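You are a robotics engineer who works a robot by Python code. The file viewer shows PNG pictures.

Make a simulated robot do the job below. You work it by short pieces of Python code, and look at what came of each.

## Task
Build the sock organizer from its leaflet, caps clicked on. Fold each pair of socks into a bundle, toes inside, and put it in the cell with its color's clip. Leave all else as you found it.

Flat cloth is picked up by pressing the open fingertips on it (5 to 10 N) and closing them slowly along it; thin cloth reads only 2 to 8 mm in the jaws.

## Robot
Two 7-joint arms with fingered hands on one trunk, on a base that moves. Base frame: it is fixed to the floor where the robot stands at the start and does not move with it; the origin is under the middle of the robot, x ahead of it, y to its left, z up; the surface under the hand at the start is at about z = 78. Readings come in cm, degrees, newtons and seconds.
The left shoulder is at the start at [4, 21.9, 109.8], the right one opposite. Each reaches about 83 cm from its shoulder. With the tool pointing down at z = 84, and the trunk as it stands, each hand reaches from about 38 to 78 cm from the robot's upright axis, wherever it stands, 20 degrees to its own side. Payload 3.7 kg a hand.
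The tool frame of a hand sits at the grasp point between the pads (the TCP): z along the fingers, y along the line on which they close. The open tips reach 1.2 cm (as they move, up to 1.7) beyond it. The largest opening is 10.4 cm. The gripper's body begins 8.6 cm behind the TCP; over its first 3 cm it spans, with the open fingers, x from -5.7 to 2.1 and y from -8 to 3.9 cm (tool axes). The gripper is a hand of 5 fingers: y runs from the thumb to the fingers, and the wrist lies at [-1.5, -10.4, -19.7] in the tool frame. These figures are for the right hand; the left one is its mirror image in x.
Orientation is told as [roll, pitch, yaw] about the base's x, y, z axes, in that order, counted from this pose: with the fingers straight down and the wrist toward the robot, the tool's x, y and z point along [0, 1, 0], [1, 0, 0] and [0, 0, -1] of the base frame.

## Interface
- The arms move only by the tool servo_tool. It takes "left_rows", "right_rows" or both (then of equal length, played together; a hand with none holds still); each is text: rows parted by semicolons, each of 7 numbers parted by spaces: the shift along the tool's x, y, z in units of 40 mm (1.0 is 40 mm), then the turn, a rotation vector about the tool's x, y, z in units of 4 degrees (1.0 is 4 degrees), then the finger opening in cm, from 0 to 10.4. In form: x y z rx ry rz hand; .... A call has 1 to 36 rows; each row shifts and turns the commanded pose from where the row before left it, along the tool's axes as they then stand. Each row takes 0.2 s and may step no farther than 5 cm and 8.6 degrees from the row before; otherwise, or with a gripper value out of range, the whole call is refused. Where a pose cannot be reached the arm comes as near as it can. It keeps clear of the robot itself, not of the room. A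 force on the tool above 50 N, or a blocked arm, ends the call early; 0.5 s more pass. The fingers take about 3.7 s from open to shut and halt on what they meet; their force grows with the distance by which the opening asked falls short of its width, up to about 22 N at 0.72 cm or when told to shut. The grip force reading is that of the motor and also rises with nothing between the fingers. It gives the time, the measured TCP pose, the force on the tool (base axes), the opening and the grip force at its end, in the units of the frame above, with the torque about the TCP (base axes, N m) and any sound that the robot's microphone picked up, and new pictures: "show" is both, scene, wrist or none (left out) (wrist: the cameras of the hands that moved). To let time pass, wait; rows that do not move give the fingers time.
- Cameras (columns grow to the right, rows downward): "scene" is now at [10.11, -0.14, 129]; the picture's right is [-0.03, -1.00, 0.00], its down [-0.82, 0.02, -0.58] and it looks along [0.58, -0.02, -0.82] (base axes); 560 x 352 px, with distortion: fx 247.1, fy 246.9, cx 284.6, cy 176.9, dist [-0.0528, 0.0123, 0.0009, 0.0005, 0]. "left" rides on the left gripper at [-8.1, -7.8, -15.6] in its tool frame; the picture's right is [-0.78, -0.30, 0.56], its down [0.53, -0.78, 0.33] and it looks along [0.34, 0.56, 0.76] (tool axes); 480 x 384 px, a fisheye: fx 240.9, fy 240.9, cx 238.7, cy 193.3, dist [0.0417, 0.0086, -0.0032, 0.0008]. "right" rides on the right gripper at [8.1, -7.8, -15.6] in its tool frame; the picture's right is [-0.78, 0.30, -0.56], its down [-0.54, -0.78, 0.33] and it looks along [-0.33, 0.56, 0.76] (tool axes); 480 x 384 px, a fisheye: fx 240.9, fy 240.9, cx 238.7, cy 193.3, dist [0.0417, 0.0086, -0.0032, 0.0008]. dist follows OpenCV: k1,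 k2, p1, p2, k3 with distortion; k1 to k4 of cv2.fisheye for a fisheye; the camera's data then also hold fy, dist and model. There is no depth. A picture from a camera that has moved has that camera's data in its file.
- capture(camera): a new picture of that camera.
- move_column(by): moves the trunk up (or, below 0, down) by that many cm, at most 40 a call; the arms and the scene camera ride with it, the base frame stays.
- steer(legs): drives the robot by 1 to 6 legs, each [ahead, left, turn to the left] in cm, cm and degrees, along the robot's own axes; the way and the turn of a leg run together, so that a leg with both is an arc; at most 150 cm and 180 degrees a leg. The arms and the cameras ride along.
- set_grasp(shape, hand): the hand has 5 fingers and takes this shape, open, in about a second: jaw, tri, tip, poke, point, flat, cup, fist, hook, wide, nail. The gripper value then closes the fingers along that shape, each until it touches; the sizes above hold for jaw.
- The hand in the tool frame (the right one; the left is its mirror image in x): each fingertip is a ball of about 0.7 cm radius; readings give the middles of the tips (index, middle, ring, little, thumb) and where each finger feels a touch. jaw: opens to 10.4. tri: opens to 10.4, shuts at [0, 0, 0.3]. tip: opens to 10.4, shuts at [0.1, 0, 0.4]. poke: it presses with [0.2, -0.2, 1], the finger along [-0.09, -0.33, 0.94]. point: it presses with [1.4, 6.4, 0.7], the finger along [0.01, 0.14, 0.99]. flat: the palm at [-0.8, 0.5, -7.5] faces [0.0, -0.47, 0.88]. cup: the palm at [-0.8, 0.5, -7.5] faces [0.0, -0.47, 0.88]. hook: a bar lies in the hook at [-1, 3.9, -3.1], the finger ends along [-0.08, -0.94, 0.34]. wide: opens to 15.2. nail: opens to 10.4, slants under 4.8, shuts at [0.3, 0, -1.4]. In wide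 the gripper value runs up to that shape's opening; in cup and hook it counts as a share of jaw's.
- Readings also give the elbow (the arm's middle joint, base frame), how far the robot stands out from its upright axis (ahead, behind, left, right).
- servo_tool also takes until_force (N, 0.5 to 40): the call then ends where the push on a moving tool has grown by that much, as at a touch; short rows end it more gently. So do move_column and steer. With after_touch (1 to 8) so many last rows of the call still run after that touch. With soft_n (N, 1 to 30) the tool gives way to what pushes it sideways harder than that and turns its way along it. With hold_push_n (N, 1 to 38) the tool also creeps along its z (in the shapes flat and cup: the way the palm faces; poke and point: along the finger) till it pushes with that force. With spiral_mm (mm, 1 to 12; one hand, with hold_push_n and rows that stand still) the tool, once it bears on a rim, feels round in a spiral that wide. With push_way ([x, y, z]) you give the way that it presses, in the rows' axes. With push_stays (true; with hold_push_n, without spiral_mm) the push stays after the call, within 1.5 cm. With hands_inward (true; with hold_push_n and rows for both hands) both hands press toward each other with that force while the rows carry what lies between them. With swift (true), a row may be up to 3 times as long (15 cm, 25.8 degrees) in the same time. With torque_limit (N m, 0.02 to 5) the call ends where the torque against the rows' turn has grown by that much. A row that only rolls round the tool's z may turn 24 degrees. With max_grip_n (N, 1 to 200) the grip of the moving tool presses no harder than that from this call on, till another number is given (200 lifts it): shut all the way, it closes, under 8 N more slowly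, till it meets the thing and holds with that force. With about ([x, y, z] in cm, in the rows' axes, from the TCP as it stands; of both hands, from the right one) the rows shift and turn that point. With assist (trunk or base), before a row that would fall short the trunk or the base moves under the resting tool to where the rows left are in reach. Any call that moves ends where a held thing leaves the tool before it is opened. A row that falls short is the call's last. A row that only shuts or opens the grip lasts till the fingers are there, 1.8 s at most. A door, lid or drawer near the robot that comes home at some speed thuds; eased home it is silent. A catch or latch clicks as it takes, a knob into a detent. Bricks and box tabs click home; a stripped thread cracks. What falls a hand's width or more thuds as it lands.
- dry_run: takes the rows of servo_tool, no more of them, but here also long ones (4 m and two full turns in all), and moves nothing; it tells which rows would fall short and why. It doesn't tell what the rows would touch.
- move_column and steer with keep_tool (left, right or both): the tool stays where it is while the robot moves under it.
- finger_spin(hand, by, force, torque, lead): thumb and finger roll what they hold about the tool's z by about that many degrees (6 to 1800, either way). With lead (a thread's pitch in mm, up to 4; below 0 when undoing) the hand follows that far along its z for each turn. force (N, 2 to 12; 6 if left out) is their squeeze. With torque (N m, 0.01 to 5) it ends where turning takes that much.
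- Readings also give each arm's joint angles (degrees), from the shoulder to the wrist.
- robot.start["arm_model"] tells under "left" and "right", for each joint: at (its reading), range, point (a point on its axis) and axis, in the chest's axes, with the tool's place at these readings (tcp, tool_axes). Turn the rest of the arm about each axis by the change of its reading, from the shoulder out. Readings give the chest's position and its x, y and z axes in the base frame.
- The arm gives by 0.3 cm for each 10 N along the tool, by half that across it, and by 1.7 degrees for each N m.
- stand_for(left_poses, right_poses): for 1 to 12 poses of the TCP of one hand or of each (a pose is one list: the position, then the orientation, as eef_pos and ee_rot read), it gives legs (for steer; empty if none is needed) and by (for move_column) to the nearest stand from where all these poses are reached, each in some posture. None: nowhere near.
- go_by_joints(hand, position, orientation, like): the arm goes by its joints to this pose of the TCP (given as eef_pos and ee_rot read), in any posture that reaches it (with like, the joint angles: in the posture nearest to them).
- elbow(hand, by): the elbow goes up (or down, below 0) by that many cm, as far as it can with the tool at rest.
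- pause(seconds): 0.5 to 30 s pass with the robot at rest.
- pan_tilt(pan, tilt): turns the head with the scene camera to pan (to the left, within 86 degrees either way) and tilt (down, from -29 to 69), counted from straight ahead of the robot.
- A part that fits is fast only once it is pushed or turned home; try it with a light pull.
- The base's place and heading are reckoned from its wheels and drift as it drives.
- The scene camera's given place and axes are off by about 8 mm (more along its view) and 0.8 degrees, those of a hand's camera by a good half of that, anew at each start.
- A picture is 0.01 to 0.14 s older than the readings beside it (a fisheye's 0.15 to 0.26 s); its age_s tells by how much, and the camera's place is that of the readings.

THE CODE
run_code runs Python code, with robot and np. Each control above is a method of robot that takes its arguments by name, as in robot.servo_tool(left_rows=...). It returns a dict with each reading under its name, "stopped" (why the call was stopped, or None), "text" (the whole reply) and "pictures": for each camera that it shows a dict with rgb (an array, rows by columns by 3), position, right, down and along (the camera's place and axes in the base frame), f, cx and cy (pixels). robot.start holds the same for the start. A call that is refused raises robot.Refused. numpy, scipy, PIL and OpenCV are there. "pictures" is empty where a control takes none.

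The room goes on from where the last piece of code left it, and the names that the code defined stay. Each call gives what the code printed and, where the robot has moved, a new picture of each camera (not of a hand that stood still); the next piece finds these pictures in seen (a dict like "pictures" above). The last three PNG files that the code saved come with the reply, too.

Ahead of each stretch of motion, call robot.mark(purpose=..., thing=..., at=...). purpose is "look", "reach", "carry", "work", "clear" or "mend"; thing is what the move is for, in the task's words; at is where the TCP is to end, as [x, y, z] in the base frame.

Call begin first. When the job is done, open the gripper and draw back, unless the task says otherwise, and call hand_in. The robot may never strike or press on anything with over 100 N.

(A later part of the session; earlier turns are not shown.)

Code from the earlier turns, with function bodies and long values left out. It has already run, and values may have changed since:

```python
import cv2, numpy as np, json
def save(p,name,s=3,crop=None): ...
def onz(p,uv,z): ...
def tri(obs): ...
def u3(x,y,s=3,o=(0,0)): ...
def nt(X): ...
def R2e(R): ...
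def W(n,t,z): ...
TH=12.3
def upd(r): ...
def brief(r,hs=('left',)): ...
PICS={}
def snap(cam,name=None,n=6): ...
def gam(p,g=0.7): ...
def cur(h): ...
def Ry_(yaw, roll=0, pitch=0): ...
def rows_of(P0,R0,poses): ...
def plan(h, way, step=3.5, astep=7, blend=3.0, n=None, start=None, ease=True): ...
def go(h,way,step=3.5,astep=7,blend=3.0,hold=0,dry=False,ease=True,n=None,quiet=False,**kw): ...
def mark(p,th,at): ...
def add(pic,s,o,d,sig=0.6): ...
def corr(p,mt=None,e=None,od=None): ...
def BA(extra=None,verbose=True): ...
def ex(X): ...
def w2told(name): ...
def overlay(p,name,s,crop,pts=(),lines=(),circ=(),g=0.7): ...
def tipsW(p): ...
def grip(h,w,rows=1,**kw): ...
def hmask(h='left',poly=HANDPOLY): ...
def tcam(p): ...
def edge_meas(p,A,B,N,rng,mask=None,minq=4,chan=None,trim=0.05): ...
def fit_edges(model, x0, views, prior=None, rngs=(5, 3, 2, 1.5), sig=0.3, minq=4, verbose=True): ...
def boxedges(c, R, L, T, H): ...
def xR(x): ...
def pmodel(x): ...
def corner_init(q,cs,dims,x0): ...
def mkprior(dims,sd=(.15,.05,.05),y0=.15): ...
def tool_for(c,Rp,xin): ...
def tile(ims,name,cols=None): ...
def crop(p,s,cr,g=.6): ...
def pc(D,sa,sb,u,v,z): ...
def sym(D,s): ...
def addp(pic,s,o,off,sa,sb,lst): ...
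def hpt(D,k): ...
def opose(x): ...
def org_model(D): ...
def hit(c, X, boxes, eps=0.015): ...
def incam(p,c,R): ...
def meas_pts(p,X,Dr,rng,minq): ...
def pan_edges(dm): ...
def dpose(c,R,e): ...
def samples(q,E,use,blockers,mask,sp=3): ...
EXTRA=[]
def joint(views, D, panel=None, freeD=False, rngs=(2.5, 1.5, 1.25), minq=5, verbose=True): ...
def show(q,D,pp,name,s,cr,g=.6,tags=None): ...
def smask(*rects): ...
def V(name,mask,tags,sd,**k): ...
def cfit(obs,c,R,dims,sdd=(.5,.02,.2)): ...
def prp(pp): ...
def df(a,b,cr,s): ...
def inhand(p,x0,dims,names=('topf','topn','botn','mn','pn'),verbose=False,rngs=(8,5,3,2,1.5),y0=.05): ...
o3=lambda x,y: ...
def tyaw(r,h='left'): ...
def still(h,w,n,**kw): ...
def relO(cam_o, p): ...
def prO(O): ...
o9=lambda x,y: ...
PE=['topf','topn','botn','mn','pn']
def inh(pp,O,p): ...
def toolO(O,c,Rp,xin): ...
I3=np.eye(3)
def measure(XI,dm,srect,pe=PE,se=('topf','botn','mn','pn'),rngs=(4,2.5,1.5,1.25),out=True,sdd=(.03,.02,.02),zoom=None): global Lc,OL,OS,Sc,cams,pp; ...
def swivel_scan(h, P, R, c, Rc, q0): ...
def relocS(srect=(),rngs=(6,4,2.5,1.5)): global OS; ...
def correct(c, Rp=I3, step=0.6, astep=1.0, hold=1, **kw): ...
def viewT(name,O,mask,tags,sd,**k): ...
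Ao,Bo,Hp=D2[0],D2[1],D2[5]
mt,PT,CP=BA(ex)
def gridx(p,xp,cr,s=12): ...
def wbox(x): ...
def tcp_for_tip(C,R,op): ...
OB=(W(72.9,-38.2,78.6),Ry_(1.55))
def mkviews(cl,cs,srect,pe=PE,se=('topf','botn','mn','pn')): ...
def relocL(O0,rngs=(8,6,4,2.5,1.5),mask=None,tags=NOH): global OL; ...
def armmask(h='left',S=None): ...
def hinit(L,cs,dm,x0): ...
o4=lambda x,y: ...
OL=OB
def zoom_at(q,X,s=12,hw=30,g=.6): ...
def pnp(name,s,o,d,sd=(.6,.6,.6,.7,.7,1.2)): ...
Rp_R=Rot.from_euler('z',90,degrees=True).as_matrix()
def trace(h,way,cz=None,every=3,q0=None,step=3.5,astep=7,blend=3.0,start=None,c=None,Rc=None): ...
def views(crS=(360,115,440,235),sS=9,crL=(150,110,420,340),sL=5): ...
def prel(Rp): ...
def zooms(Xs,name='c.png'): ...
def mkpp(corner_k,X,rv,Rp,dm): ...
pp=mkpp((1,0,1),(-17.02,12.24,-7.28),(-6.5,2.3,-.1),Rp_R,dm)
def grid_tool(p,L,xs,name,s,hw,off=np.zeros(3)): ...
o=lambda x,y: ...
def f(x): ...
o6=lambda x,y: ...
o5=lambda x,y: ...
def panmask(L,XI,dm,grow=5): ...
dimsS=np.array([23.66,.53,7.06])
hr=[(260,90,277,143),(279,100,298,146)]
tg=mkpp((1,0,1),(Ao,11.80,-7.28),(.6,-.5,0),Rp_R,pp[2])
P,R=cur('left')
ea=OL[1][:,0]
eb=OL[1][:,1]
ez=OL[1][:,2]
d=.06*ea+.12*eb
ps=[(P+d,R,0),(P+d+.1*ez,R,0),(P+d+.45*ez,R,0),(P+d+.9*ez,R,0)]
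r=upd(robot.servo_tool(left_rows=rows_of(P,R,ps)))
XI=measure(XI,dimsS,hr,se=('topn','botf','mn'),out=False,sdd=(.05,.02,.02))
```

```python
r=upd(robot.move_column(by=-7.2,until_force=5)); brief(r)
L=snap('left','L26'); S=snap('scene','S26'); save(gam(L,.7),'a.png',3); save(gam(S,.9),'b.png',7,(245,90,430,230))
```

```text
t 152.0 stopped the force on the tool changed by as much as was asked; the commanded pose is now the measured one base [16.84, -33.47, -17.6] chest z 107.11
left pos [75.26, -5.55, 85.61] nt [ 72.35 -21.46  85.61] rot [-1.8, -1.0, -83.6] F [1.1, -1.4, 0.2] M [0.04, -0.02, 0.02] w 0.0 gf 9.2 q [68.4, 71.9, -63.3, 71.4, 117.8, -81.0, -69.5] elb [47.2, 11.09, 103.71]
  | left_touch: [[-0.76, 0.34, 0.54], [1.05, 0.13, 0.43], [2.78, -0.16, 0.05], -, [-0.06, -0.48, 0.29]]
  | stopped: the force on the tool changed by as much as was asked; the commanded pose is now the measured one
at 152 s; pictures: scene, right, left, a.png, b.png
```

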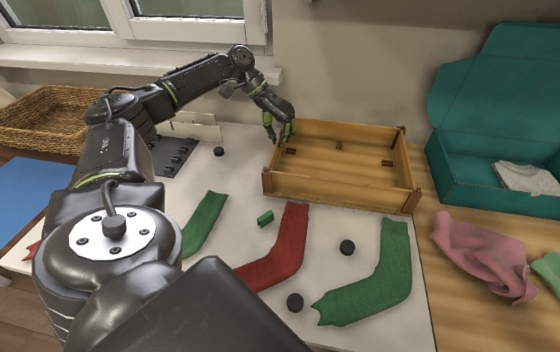

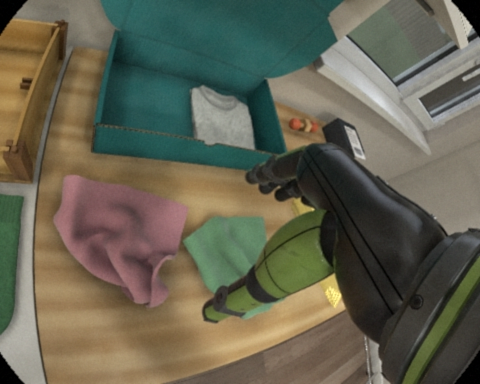

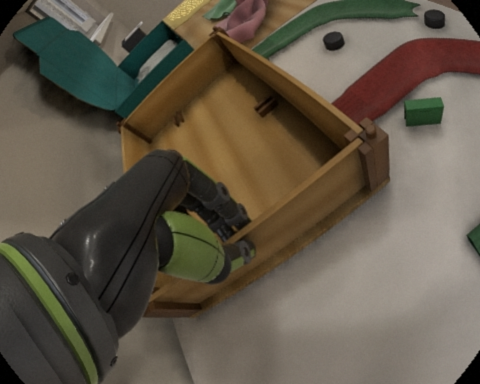

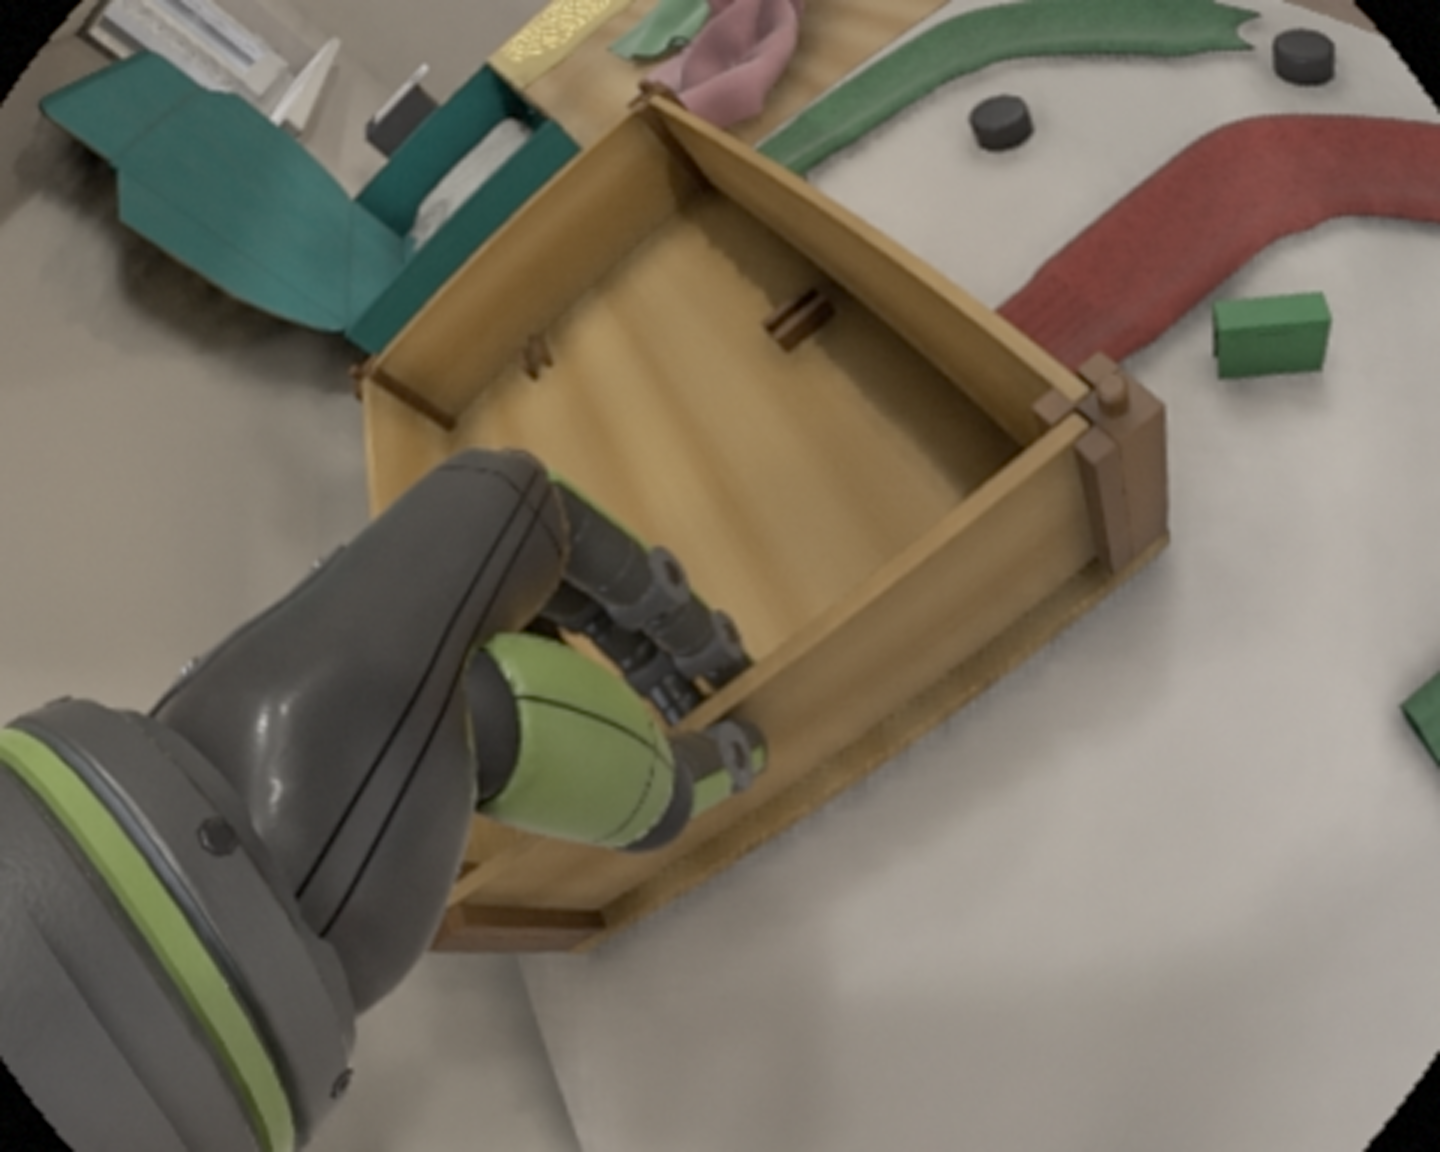

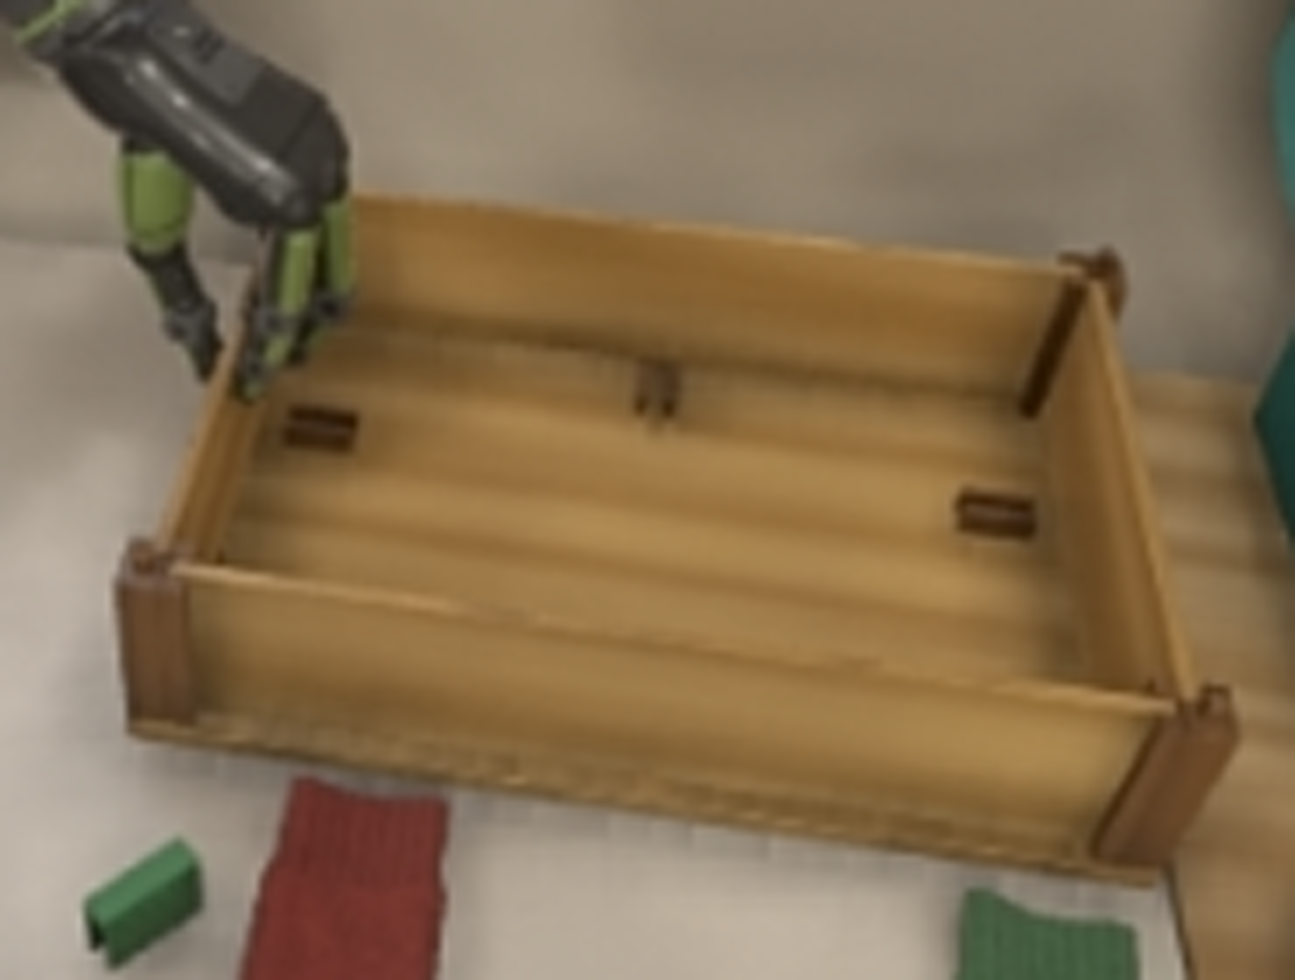

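```python
EXTRA.append(np.array([[Ao-.25,-11.82,-7.06],[Ao+.25,11.82,0]]))
OL_left=OL
P,R=cur('left')
mark('clear','short wall',P+[0,0,6.5])
grip('left',2.2,1)
r=upd(robot.move_column(by=6.3)); brief(r)
L=snap('left','L27'); S=snap('scene','S27')
way=[(W(69,-10,94),Ry_(-70)),(W(70,5,94),Ry_(-20)),(W(75.8,14.6,88),Ry_(-1.5,0,-3))]
trace('left',way+[(W(76.5,14.6,82.9),Ry_(-1.5,0,-3))]); go('left',way+[(W(76.5,14.6,82.9),Ry_(-1.5,0,-3))],dry=True)
save(gam(L,.7),'a.png',3)
```

```text
t 153.2 stopped None base [16.84, -33.47, -17.6] chest z 107.11
left pos [75.2, -5.54, 85.55] nt [ 72.29 -21.43  85.55] rot [-1.8, -0.9, -83.6] F [-0.2, -0.2, -0.1] M [0.02, -0.03, 0.03] w 2.16 gf 0.0 q [68.4, 71.9, -63.4, 71.5, 117.8, -80.9, -69.5] elb [47.2, 11.09, 103.71]
  | left_mean force: [0.23, -0.39, 0.22]
  | right_mean force: [-0.07, -0.07, 0.07]
  | left joints allow a turn about the tool's z of: [100.0, -230.0]
  tips [[-0.61, 1.78, 0.38], [1.16, 1.72, 0.38], [2.83, 1.93, 0.05], [4.27, 2.02, -1.16], [-0.04, -1.87, 0.27]]
t 154.6 stopped None base [16.84, -33.47, -17.6] chest z 113.16
left pos [75.24, -5.54, 91.76] nt [ 72.33 -21.44  91.76] rot [-1.8, -0.9, -83.6] F [-0.5, 0.0, -0.2] M [0.0, -0.08, 0.04] w 2.16 gf 0.1 q [69.7, 72.1, -65.0, 71.5, 118.3, -80.7, -69.6] elb [47.09, 11.18, 110.0]
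0 [ 72. -20.  92.] [ 69  74 -65  73 119 -79 -68] err 0.01 mg 36
3 [ 70. -12.  94.] [ 66  93 -67  85 122 -67 -58] err 0.02 mg 42
6 [69. -5. 94.] [ 64 103 -70  88 122 -57 -47] err 0.01 mg 42
9 [70.  1. 94.] [ 61 110 -72  88 118 -48 -32] err 0.01 mg 37
12 [72.  8. 92.] [ 58 109 -75  81 115 -39 -20] err 0.01 mg 38
15 [76. 14. 86.] [ 58  99 -84  62 123 -31 -23] err 0.03 mg 41
17 [76. 15. 83.] [ 57  95 -90  57 131 -27 -29] err 0.02 mg 33
18 every row is in reach
left fingertips at the last pose, as now bent (base frame): [[73.5, 30.3, 82.6], [73.2, 32.1, 82.6], [73.0, 33.7, 83.0], [72.7, 35.1, 84.2], [69.8, 30.2, 82.5]]
at 155 s; pictures: scene, right, left, a.png
```

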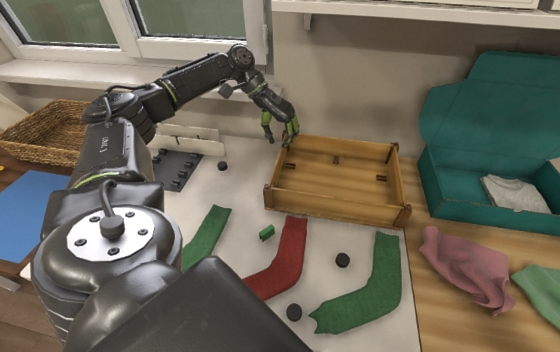

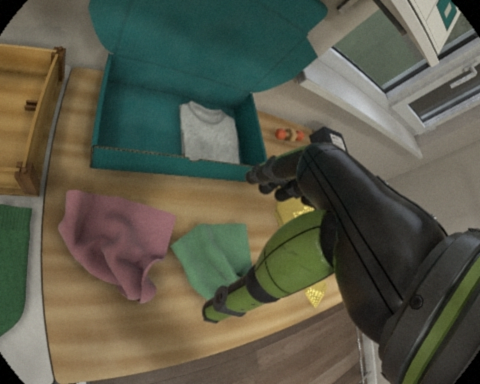

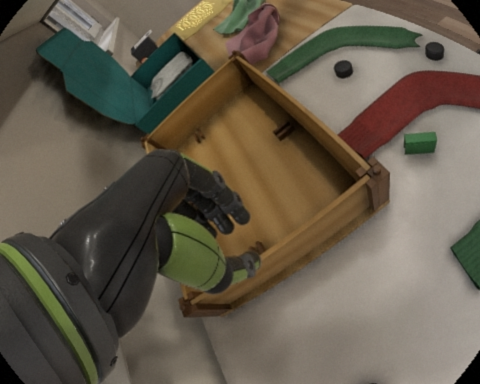

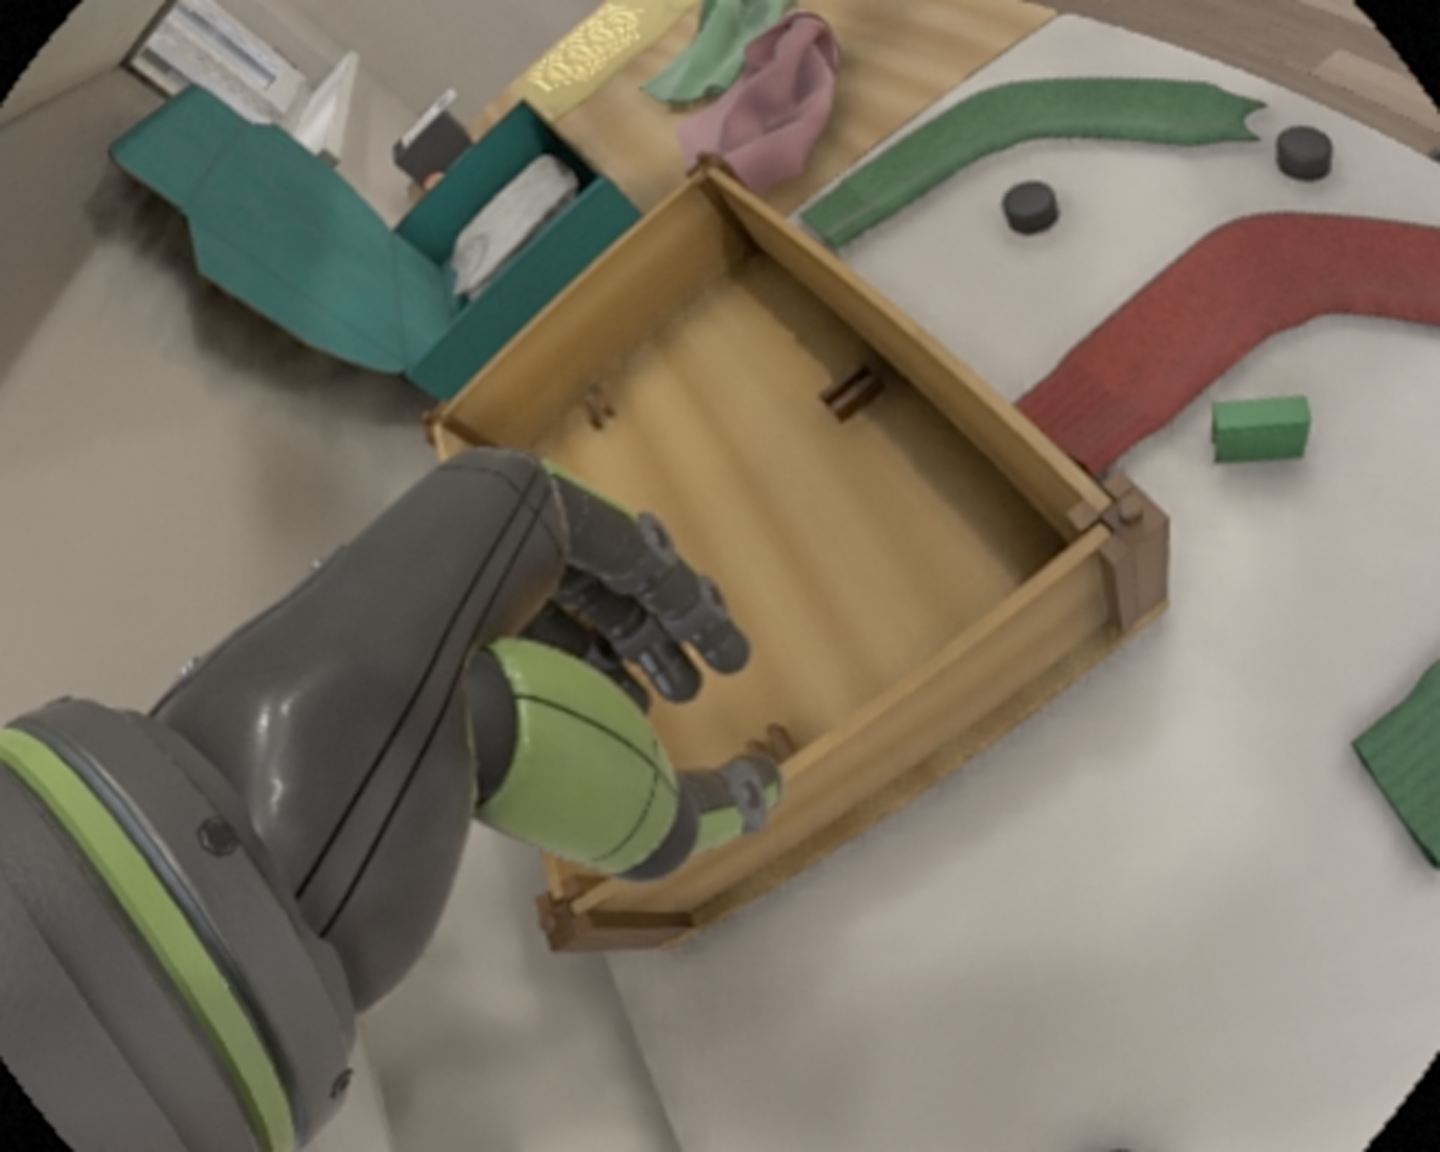

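```python
Rg=Ry_(-2,0,-3)
mark('reach','long divider',W(76.45,14.6,83))
way=[(W(69,-10,94),Ry_(-70)),(W(71,5,93.5),Ry_(-20)),(W(76.3,14.6,87),Rg,2.0)]
r=go('left',way,step=4.2,astep=8,hold=1)
L=snap('left','L28'); overlay(corr(L),'a.png',4,(140,60,480,384),pts=[PT[k] for k in PT],g=.7);
```

```text
t 158.2 stopped None base [16.84, -33.47, -17.6] chest z 113.15
left pos [71.4, 30.5, 86.95] nt [76.26 14.59 86.95] rot [-0.3, -3.1, 10.2] F [-0.3, 0.2, -0.2] M [-0.01, -0.07, 0.0] w 2.02 gf 0.1 q [55.6, 99.5, -81.2, 61.3, 123.6, -32.4, -23.5] elb [34.81, 17.2, 115.29]
  | left joints allow a turn about the tool's z of: [30.0, 0.0]
at 158 s; pictures: scene, left, a.png
```

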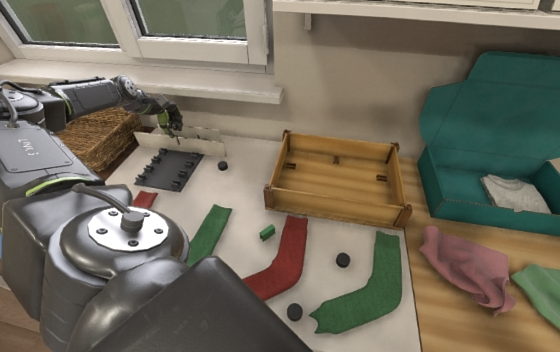

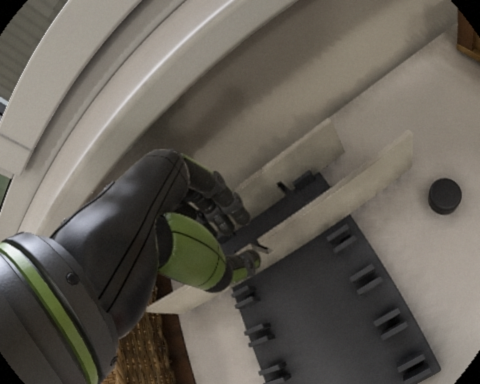

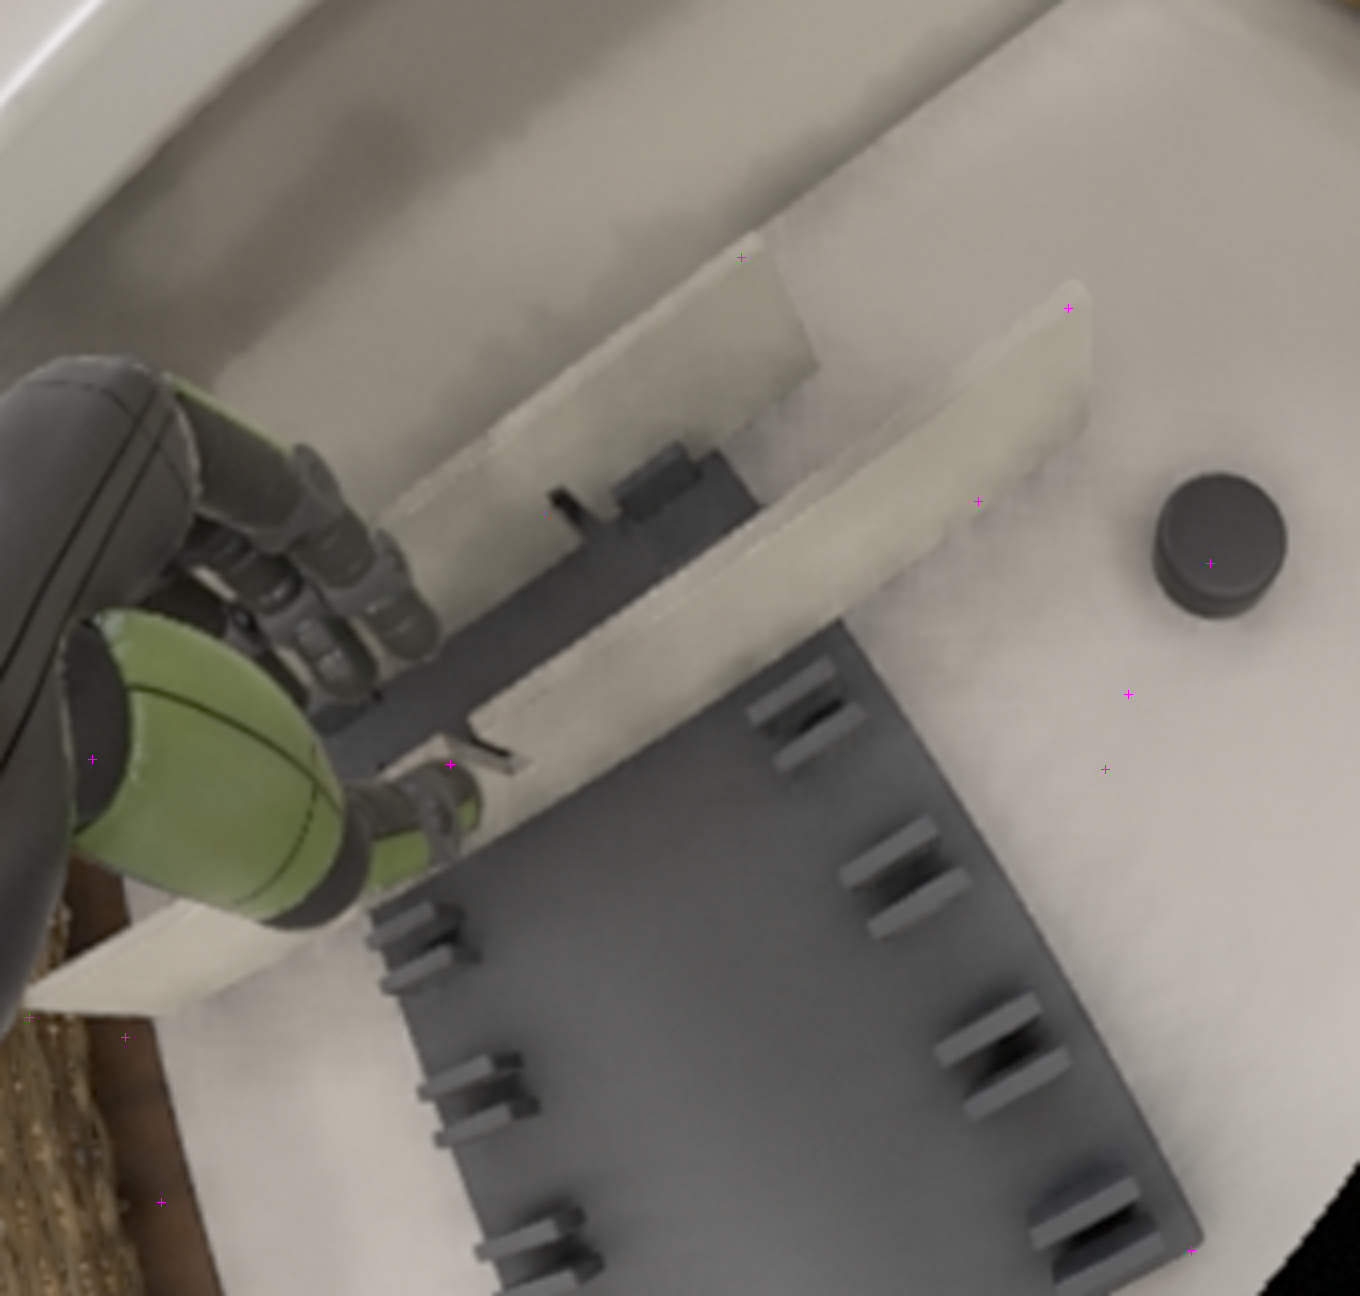

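```python
L=PICS['L28']; q=corr(L); o=lambda x,y:u3(x,y,4,(140,60))
for z in (84.3,84.7):
  print(z)
  for nm,uv in [('notch R far',(468,713)),('notch R near',(480,728)),('notch L far',(442,733)),('end R',(1082,286)),('end L',(18,1003)),('d2 R',(760,234)),('d2 mid',(380,520))]:
    print(' ',nm,nt(onz(q,o(*uv),z)).round(2))
print('bottom',[nt(onz(q,o(*uv),78.5)).round(2) for uv in [(840,617),(460,857),(1090,425)]])
# the closed-loop check with earlier pictures in the same posture
print(tri([(corr(PICS['L20']),u3(130,625,5,(230,80))),(q,o(468,713))]), nt(tri([(corr(PICS['L20']),u3(130,625,5,(230,80))),(q,o(468,713))])[0]))
```

```text
84.3
  notch R far [76.96 14.59 84.3 ]
  notch R near [76.49 14.46 84.3 ]
  notch L far [76.89 15.37 84.3 ]
  end R [76.98 -1.44 84.3 ]
  end L [76.19 32.21 84.3 ]
  d2 R [83.2   2.96 84.3 ]
  d2 mid [83.07 14.88 84.3 ]
84.7
  notch R far [76.75 14.42 84.7 ]
  notch R near [76.29 14.29 84.7 ]
  notch L far [76.68 15.18 84.7 ]
  end R [76.77 -1.25 84.7 ]
  end L [76.   31.64 84.7 ]
  d2 R [82.85  3.05 84.7 ]
  d2 mid [82.73 14.71 84.7 ]
bottom [array([76.42,  6.66, 78.5 ]), array([76.2 , 18.95, 78.5 ]), array([76.73, -1.5 , 78.5 ])]
(array([73.12, 31.95, 81.87]), [array([ 0., -0.]), array([-0.1,  0. ])]) [78.24 15.64 81.87]
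at 158 s; pictures: none, as the robot has not moved
```

```python
Rg=Ry_(-4.5,0,-2)
r=go('left',[(W(76.45,14.75,85.8),Rg),(W(76.5,14.75,83.1),Rg)],step=1.3,blend=.6,until_force=4)
if not r['stopped']:
    r=grip('left',0,3,max_grip_n=10)
L=snap('left','L29'); save(gam(L,.7),'a.png',4,(120,60,460,360))
```

```text
t 160.2 stopped None base [16.84, -33.47, -17.6] chest z 113.15
left pos [71.67, 30.74, 83.09] nt [76.57 14.77 83.09] rot [0.4, -2.1, 7.9] F [-0.6, -0.2, -0.4] M [0.04, -0.12, 0.03] w 2.02 gf 0.0 q [56.3, 94.9, -87.6, 55.5, 133.6, -30.5, -34.2] elb [36.71, 16.69, 113.72]
  | left joints allow a turn about the tool's z of: [30.0, 0.0]
t 161.9 stopped None base [16.84, -33.47, -17.6] chest z 113.15
left pos [71.67, 30.73, 83.08] nt [76.57 14.76 83.08] rot [0.4, -2.1, 7.9] F [-0.6, 0.0, -0.2] M [0.02, -0.11, 0.02] w 0.14 gf 10.1 q [56.3, 94.9, -87.6, 55.5, 133.5, -30.5, -34.1] elb [36.71, 16.69, 113.72]
  | left_mean force: [-0.54, -0.14, 0.02]
  | left_touch: [[-0.69, 0.29, 0.34], [1.13, 0.14, 0.3], [2.73, -0.07, -0.01], -, [0.09, -0.43, 0.28]]
  | right_mean force: [-0.07, -0.01, 0.12]
  | left joints allow a turn about the tool's z of: [30.0, 0.0]
  tips [[-0.62, 0.75, 0.36], [1.11, 0.62, 0.41], [2.75, 0.43, 0.05], [4.2, 0.35, -1.25], [-0.12, -0.77, 0.29]]
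at 162 s; pictures: scene, left, a.png
```

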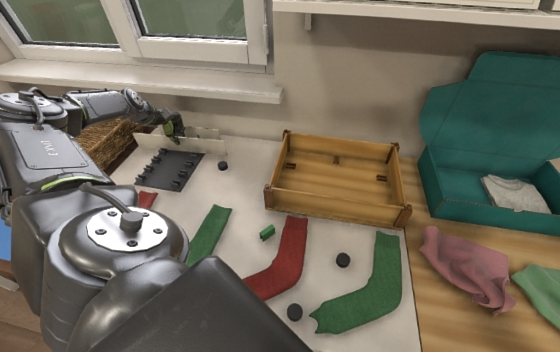

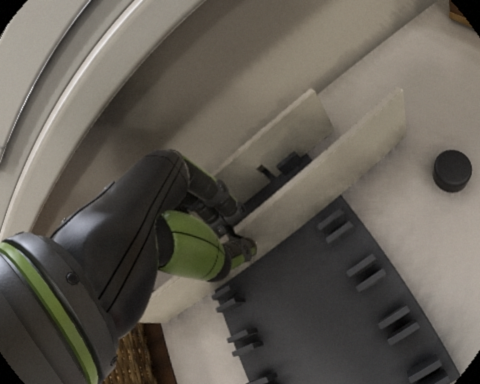

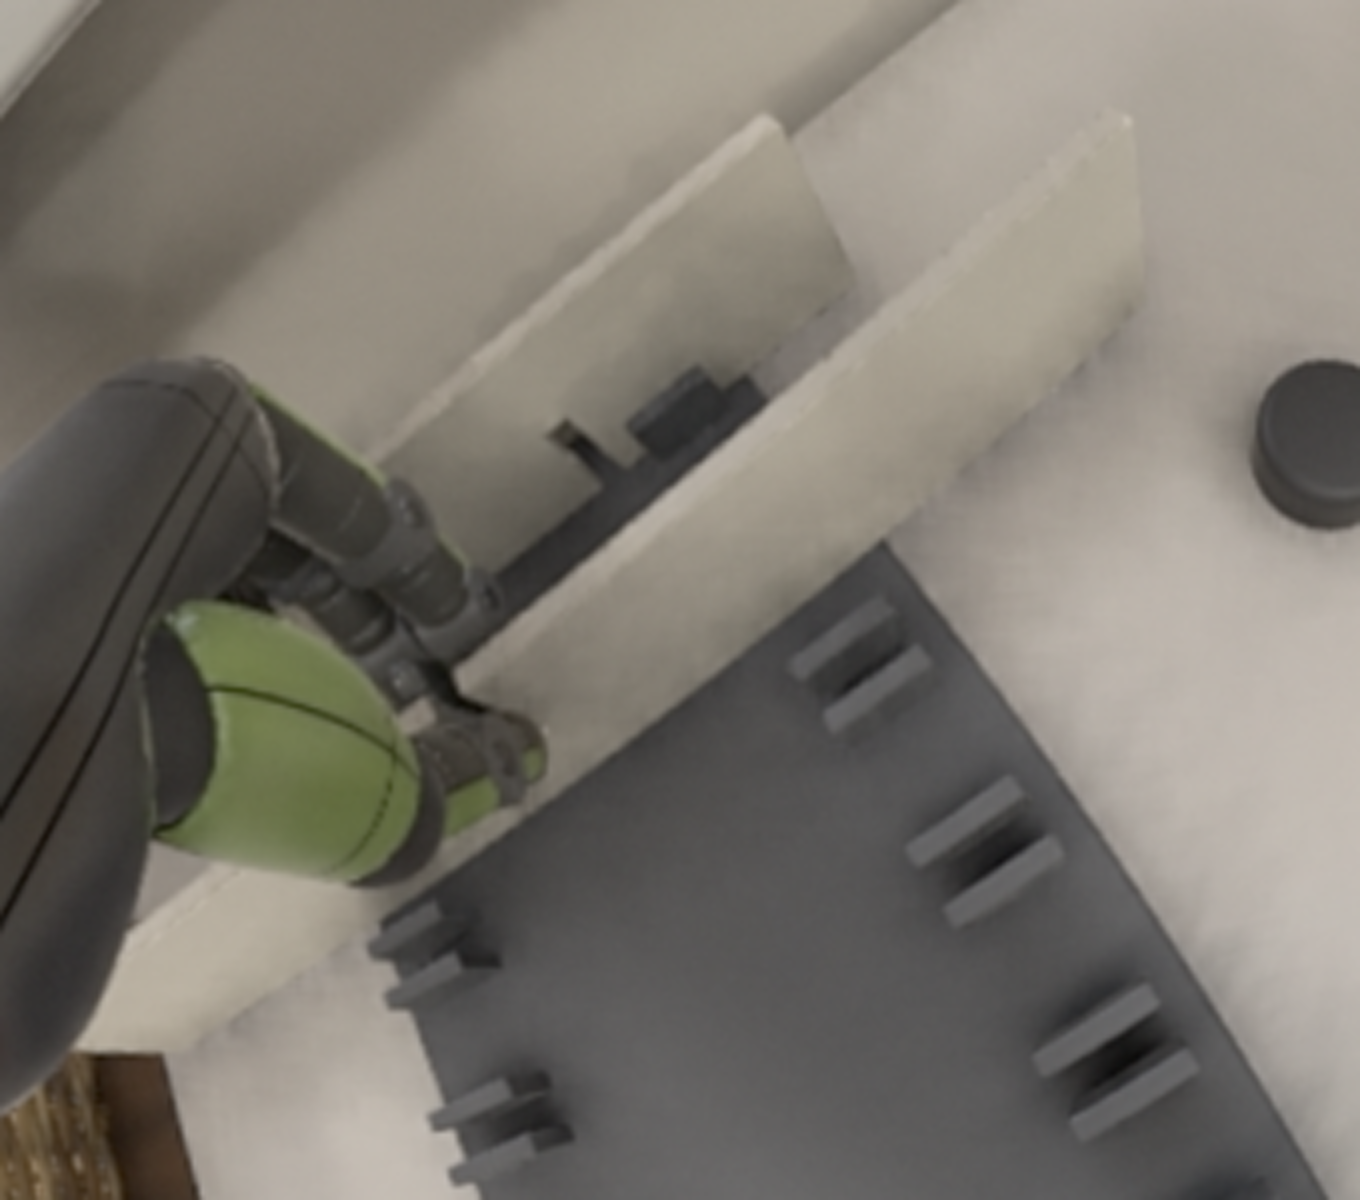

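```python
L=PICS['L29']; o=lambda x,y:u3(x,y,4,(120,60))
dimsD=np.array([33.42,.5,6.1])
cs=[((-1,-1,-1),o(1131,120)),((-1,-1,1),o(1143,300)),((1,-1,1),o(175,1052))]
XI=hinit(L,cs,dimsD,[0,0,1.5,0,0,-7]); q=tcam(L)
x=fit_edges(pmodel,np.r_[XI,dimsD],[(q,PE,hmask())],lambda x:np.r_[(x[6:]-dimsD)/[.1,.02,.1],(x[:6]-XI)/[.3,.2,.3,3,2,2]],rngs=(4,3,2),minq=2); print(x); XI=x[:6]
E=pmodel(x); overlay(q,'a.png',4,(120,60,460,360),lines=[E[k] for k in E])
O5=(OB[0]+[0,0,.3],OB[1])
Pe,Re=toolO(O5,(0,3.72,-12.0),I3,XI); Pd,_=toolO(O5,(0,3.72,-3.05),I3,XI); print(nt(Pe),R2e(Re)-[0,0,TH])
way=[(W(76.3,14.6,88),Rg),(W(73.5,8,94),Rg),(W(73.5,-20,94),Ry_(-7)),(Pe,Re)]
trace('left',way+[(Pd,Re)]); go('left',way,dry=True);go('left',way+[(Pd,Re)],dry=True);
```

```text
init [ 0.44  0.    1.65  0.81 -0.04 -8.02] [ 0.2 -0.5 -0.5  0.6  0.2 -0.1  0.1]
topf:15/-0.03/0.30 topn:11/0.05/0.68 botn:27/0.03/0.27 mn:15/0.03/0.34 pn:7/0.01/0.07
sd [0.09 0.05 0.08 0.5  0.32 0.18 0.1  0.02 0.08]
[ 0.29  0.15  1.82  2.56  0.41 -8.18 33.42  0.65  5.88]
[ 76.36 -38.35  92.71] [-0.23 -2.58 -6.62]
0 [77. 15. 84.] [ 57  96 -86  56 130 -32 -32] err 0.02 mg 34
3 [74. 10. 92.] [ 52 106 -71  76 110 -37  -9] err 0.05 mg 41
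6 [74.  1. 94.] [ 46 108 -60  94  90 -40  19] err 0.04 mg 39
9 [ 74. -10.  94.] [ 46  99 -51 104  72 -53  40] err 0.02 mg 40
12 [ 74. -20.  94.] [ 52  82 -47 108  59 -71  50] err 0.02 mg 36
15 [ 75. -30.  93.] [ 59  62 -51 103  47 -82  56] err 0.01 mg 33
18 [ 76. -38.  90.] [ 62  48 -55  95  38 -83  60] err 0.01 mg 32
21 [ 76. -38.  84.] [ 55  47 -58  92  33 -75  63] err 0.00 mg 40
20 every row is in reach
left fingertips at the last pose, as now bent (base frame): [[83.6, -21.7, 92.7], [83.2, -20.0, 92.6], [82.9, -18.4, 93.0], [82.7, -16.9, 94.2], [82.0, -21.3, 92.7]]
22 every row is in reach
left fingertips at the last pose, as now bent (base frame): [[83.6, -21.7, 83.7], [83.2, -20.0, 83.7], [82.9, -18.5, 84.1], [82.7, -17.0, 85.2], [82.0, -21.4, 83.7]]
at 162 s; pictures: scene, a.png
```

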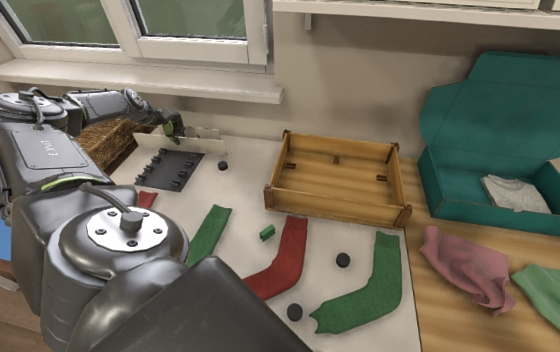

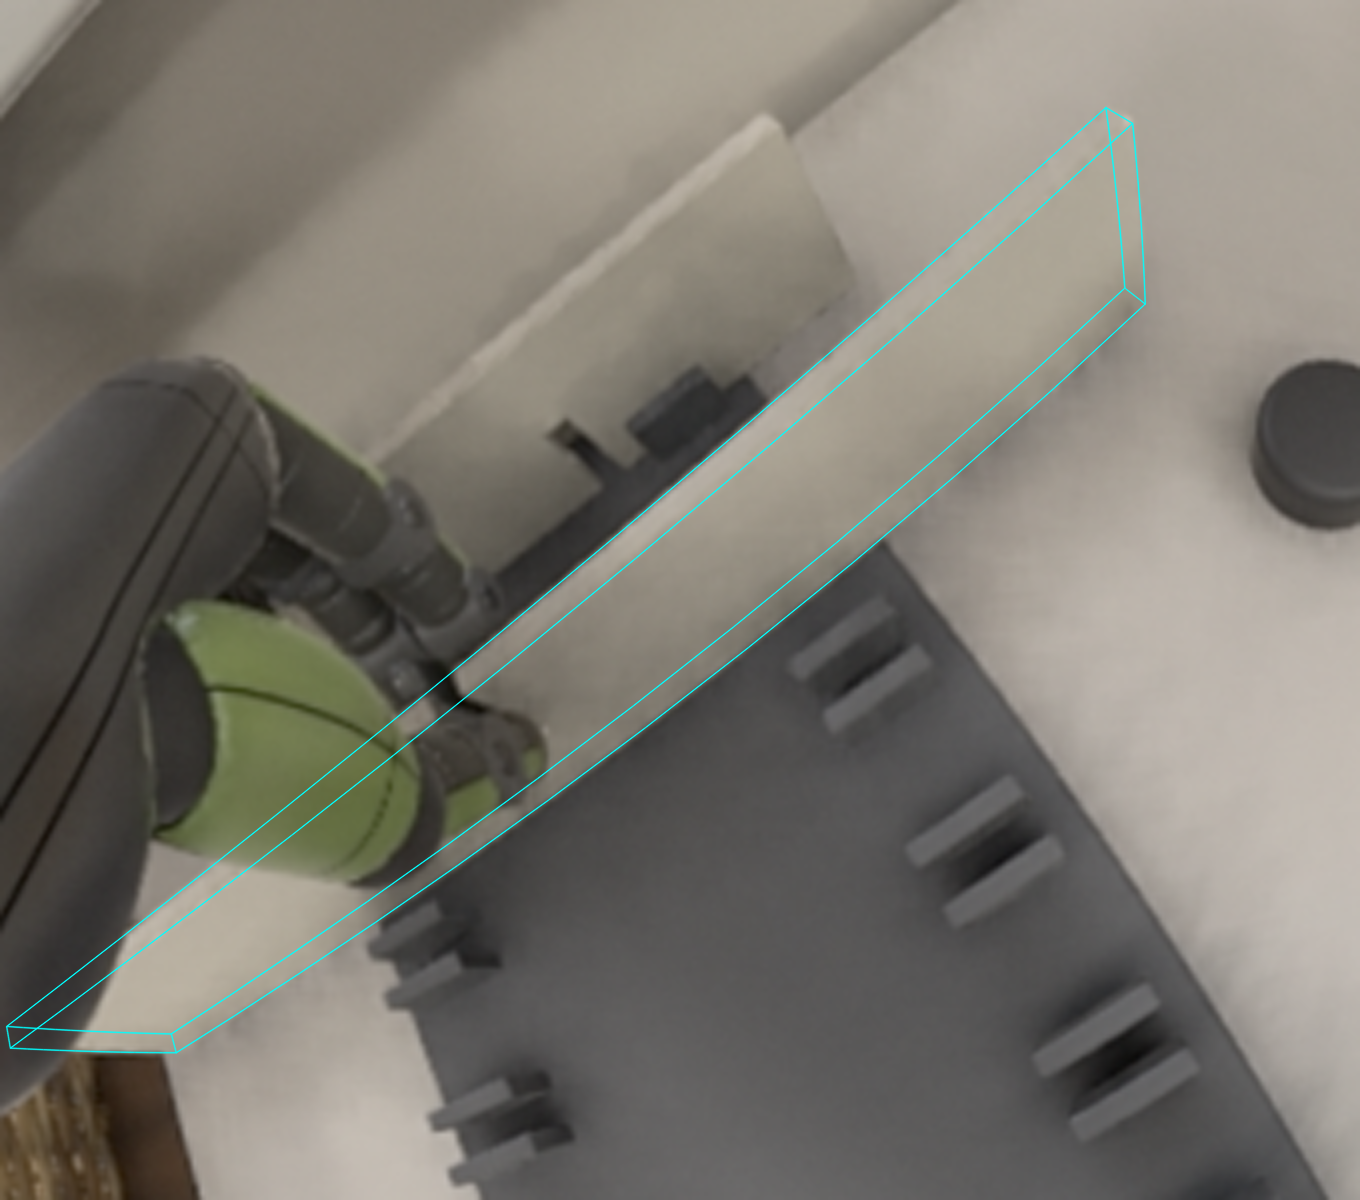

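```python
mark('carry','long divider',Pd)
way=[(W(76.4,14.7,88),Rg),(W(73.5,8,94.5),Rg),(W(73.5,-20,94.5),Ry_(-7)),(Pe+[0,0,.3],Re)]
r=go('left',[way[0]]+way[1:],hold=1,blend=2)
L=snap('left','L30'); S=snap('scene','S30'); save(gam(L,.7),'a.png',4,(120,40,460,360)); save(gam(S,.9),'b.png',7,(245,60,430,230))
```

```text
t 167.0 stopped None base [16.84, -33.47, -17.6] chest z 113.19
left pos [82.67, -21.08, 93.21] nt [ 76.28 -38.21  93.21] rot [-0.5, -2.4, 5.4] F [-0.2, -0.1, -1.4] M [0.02, -0.04, 0.02] w 0.0 gf 10.3 q [62.0, 48.1, -50.7, 95.9, 38.8, -87.3, 56.8] elb [53.9, 1.69, 103.89]
  | left_touch: [[-0.71, 0.35, 0.42], [1.06, 0.15, 0.37], [2.67, -0.17, 0.01], -, [0.19, -0.43, 0.3]]
  | left joints allow a turn about the tool's z of: [130.0, -110.0]
at 167 s; pictures: scene, left, a.png, b.png
```

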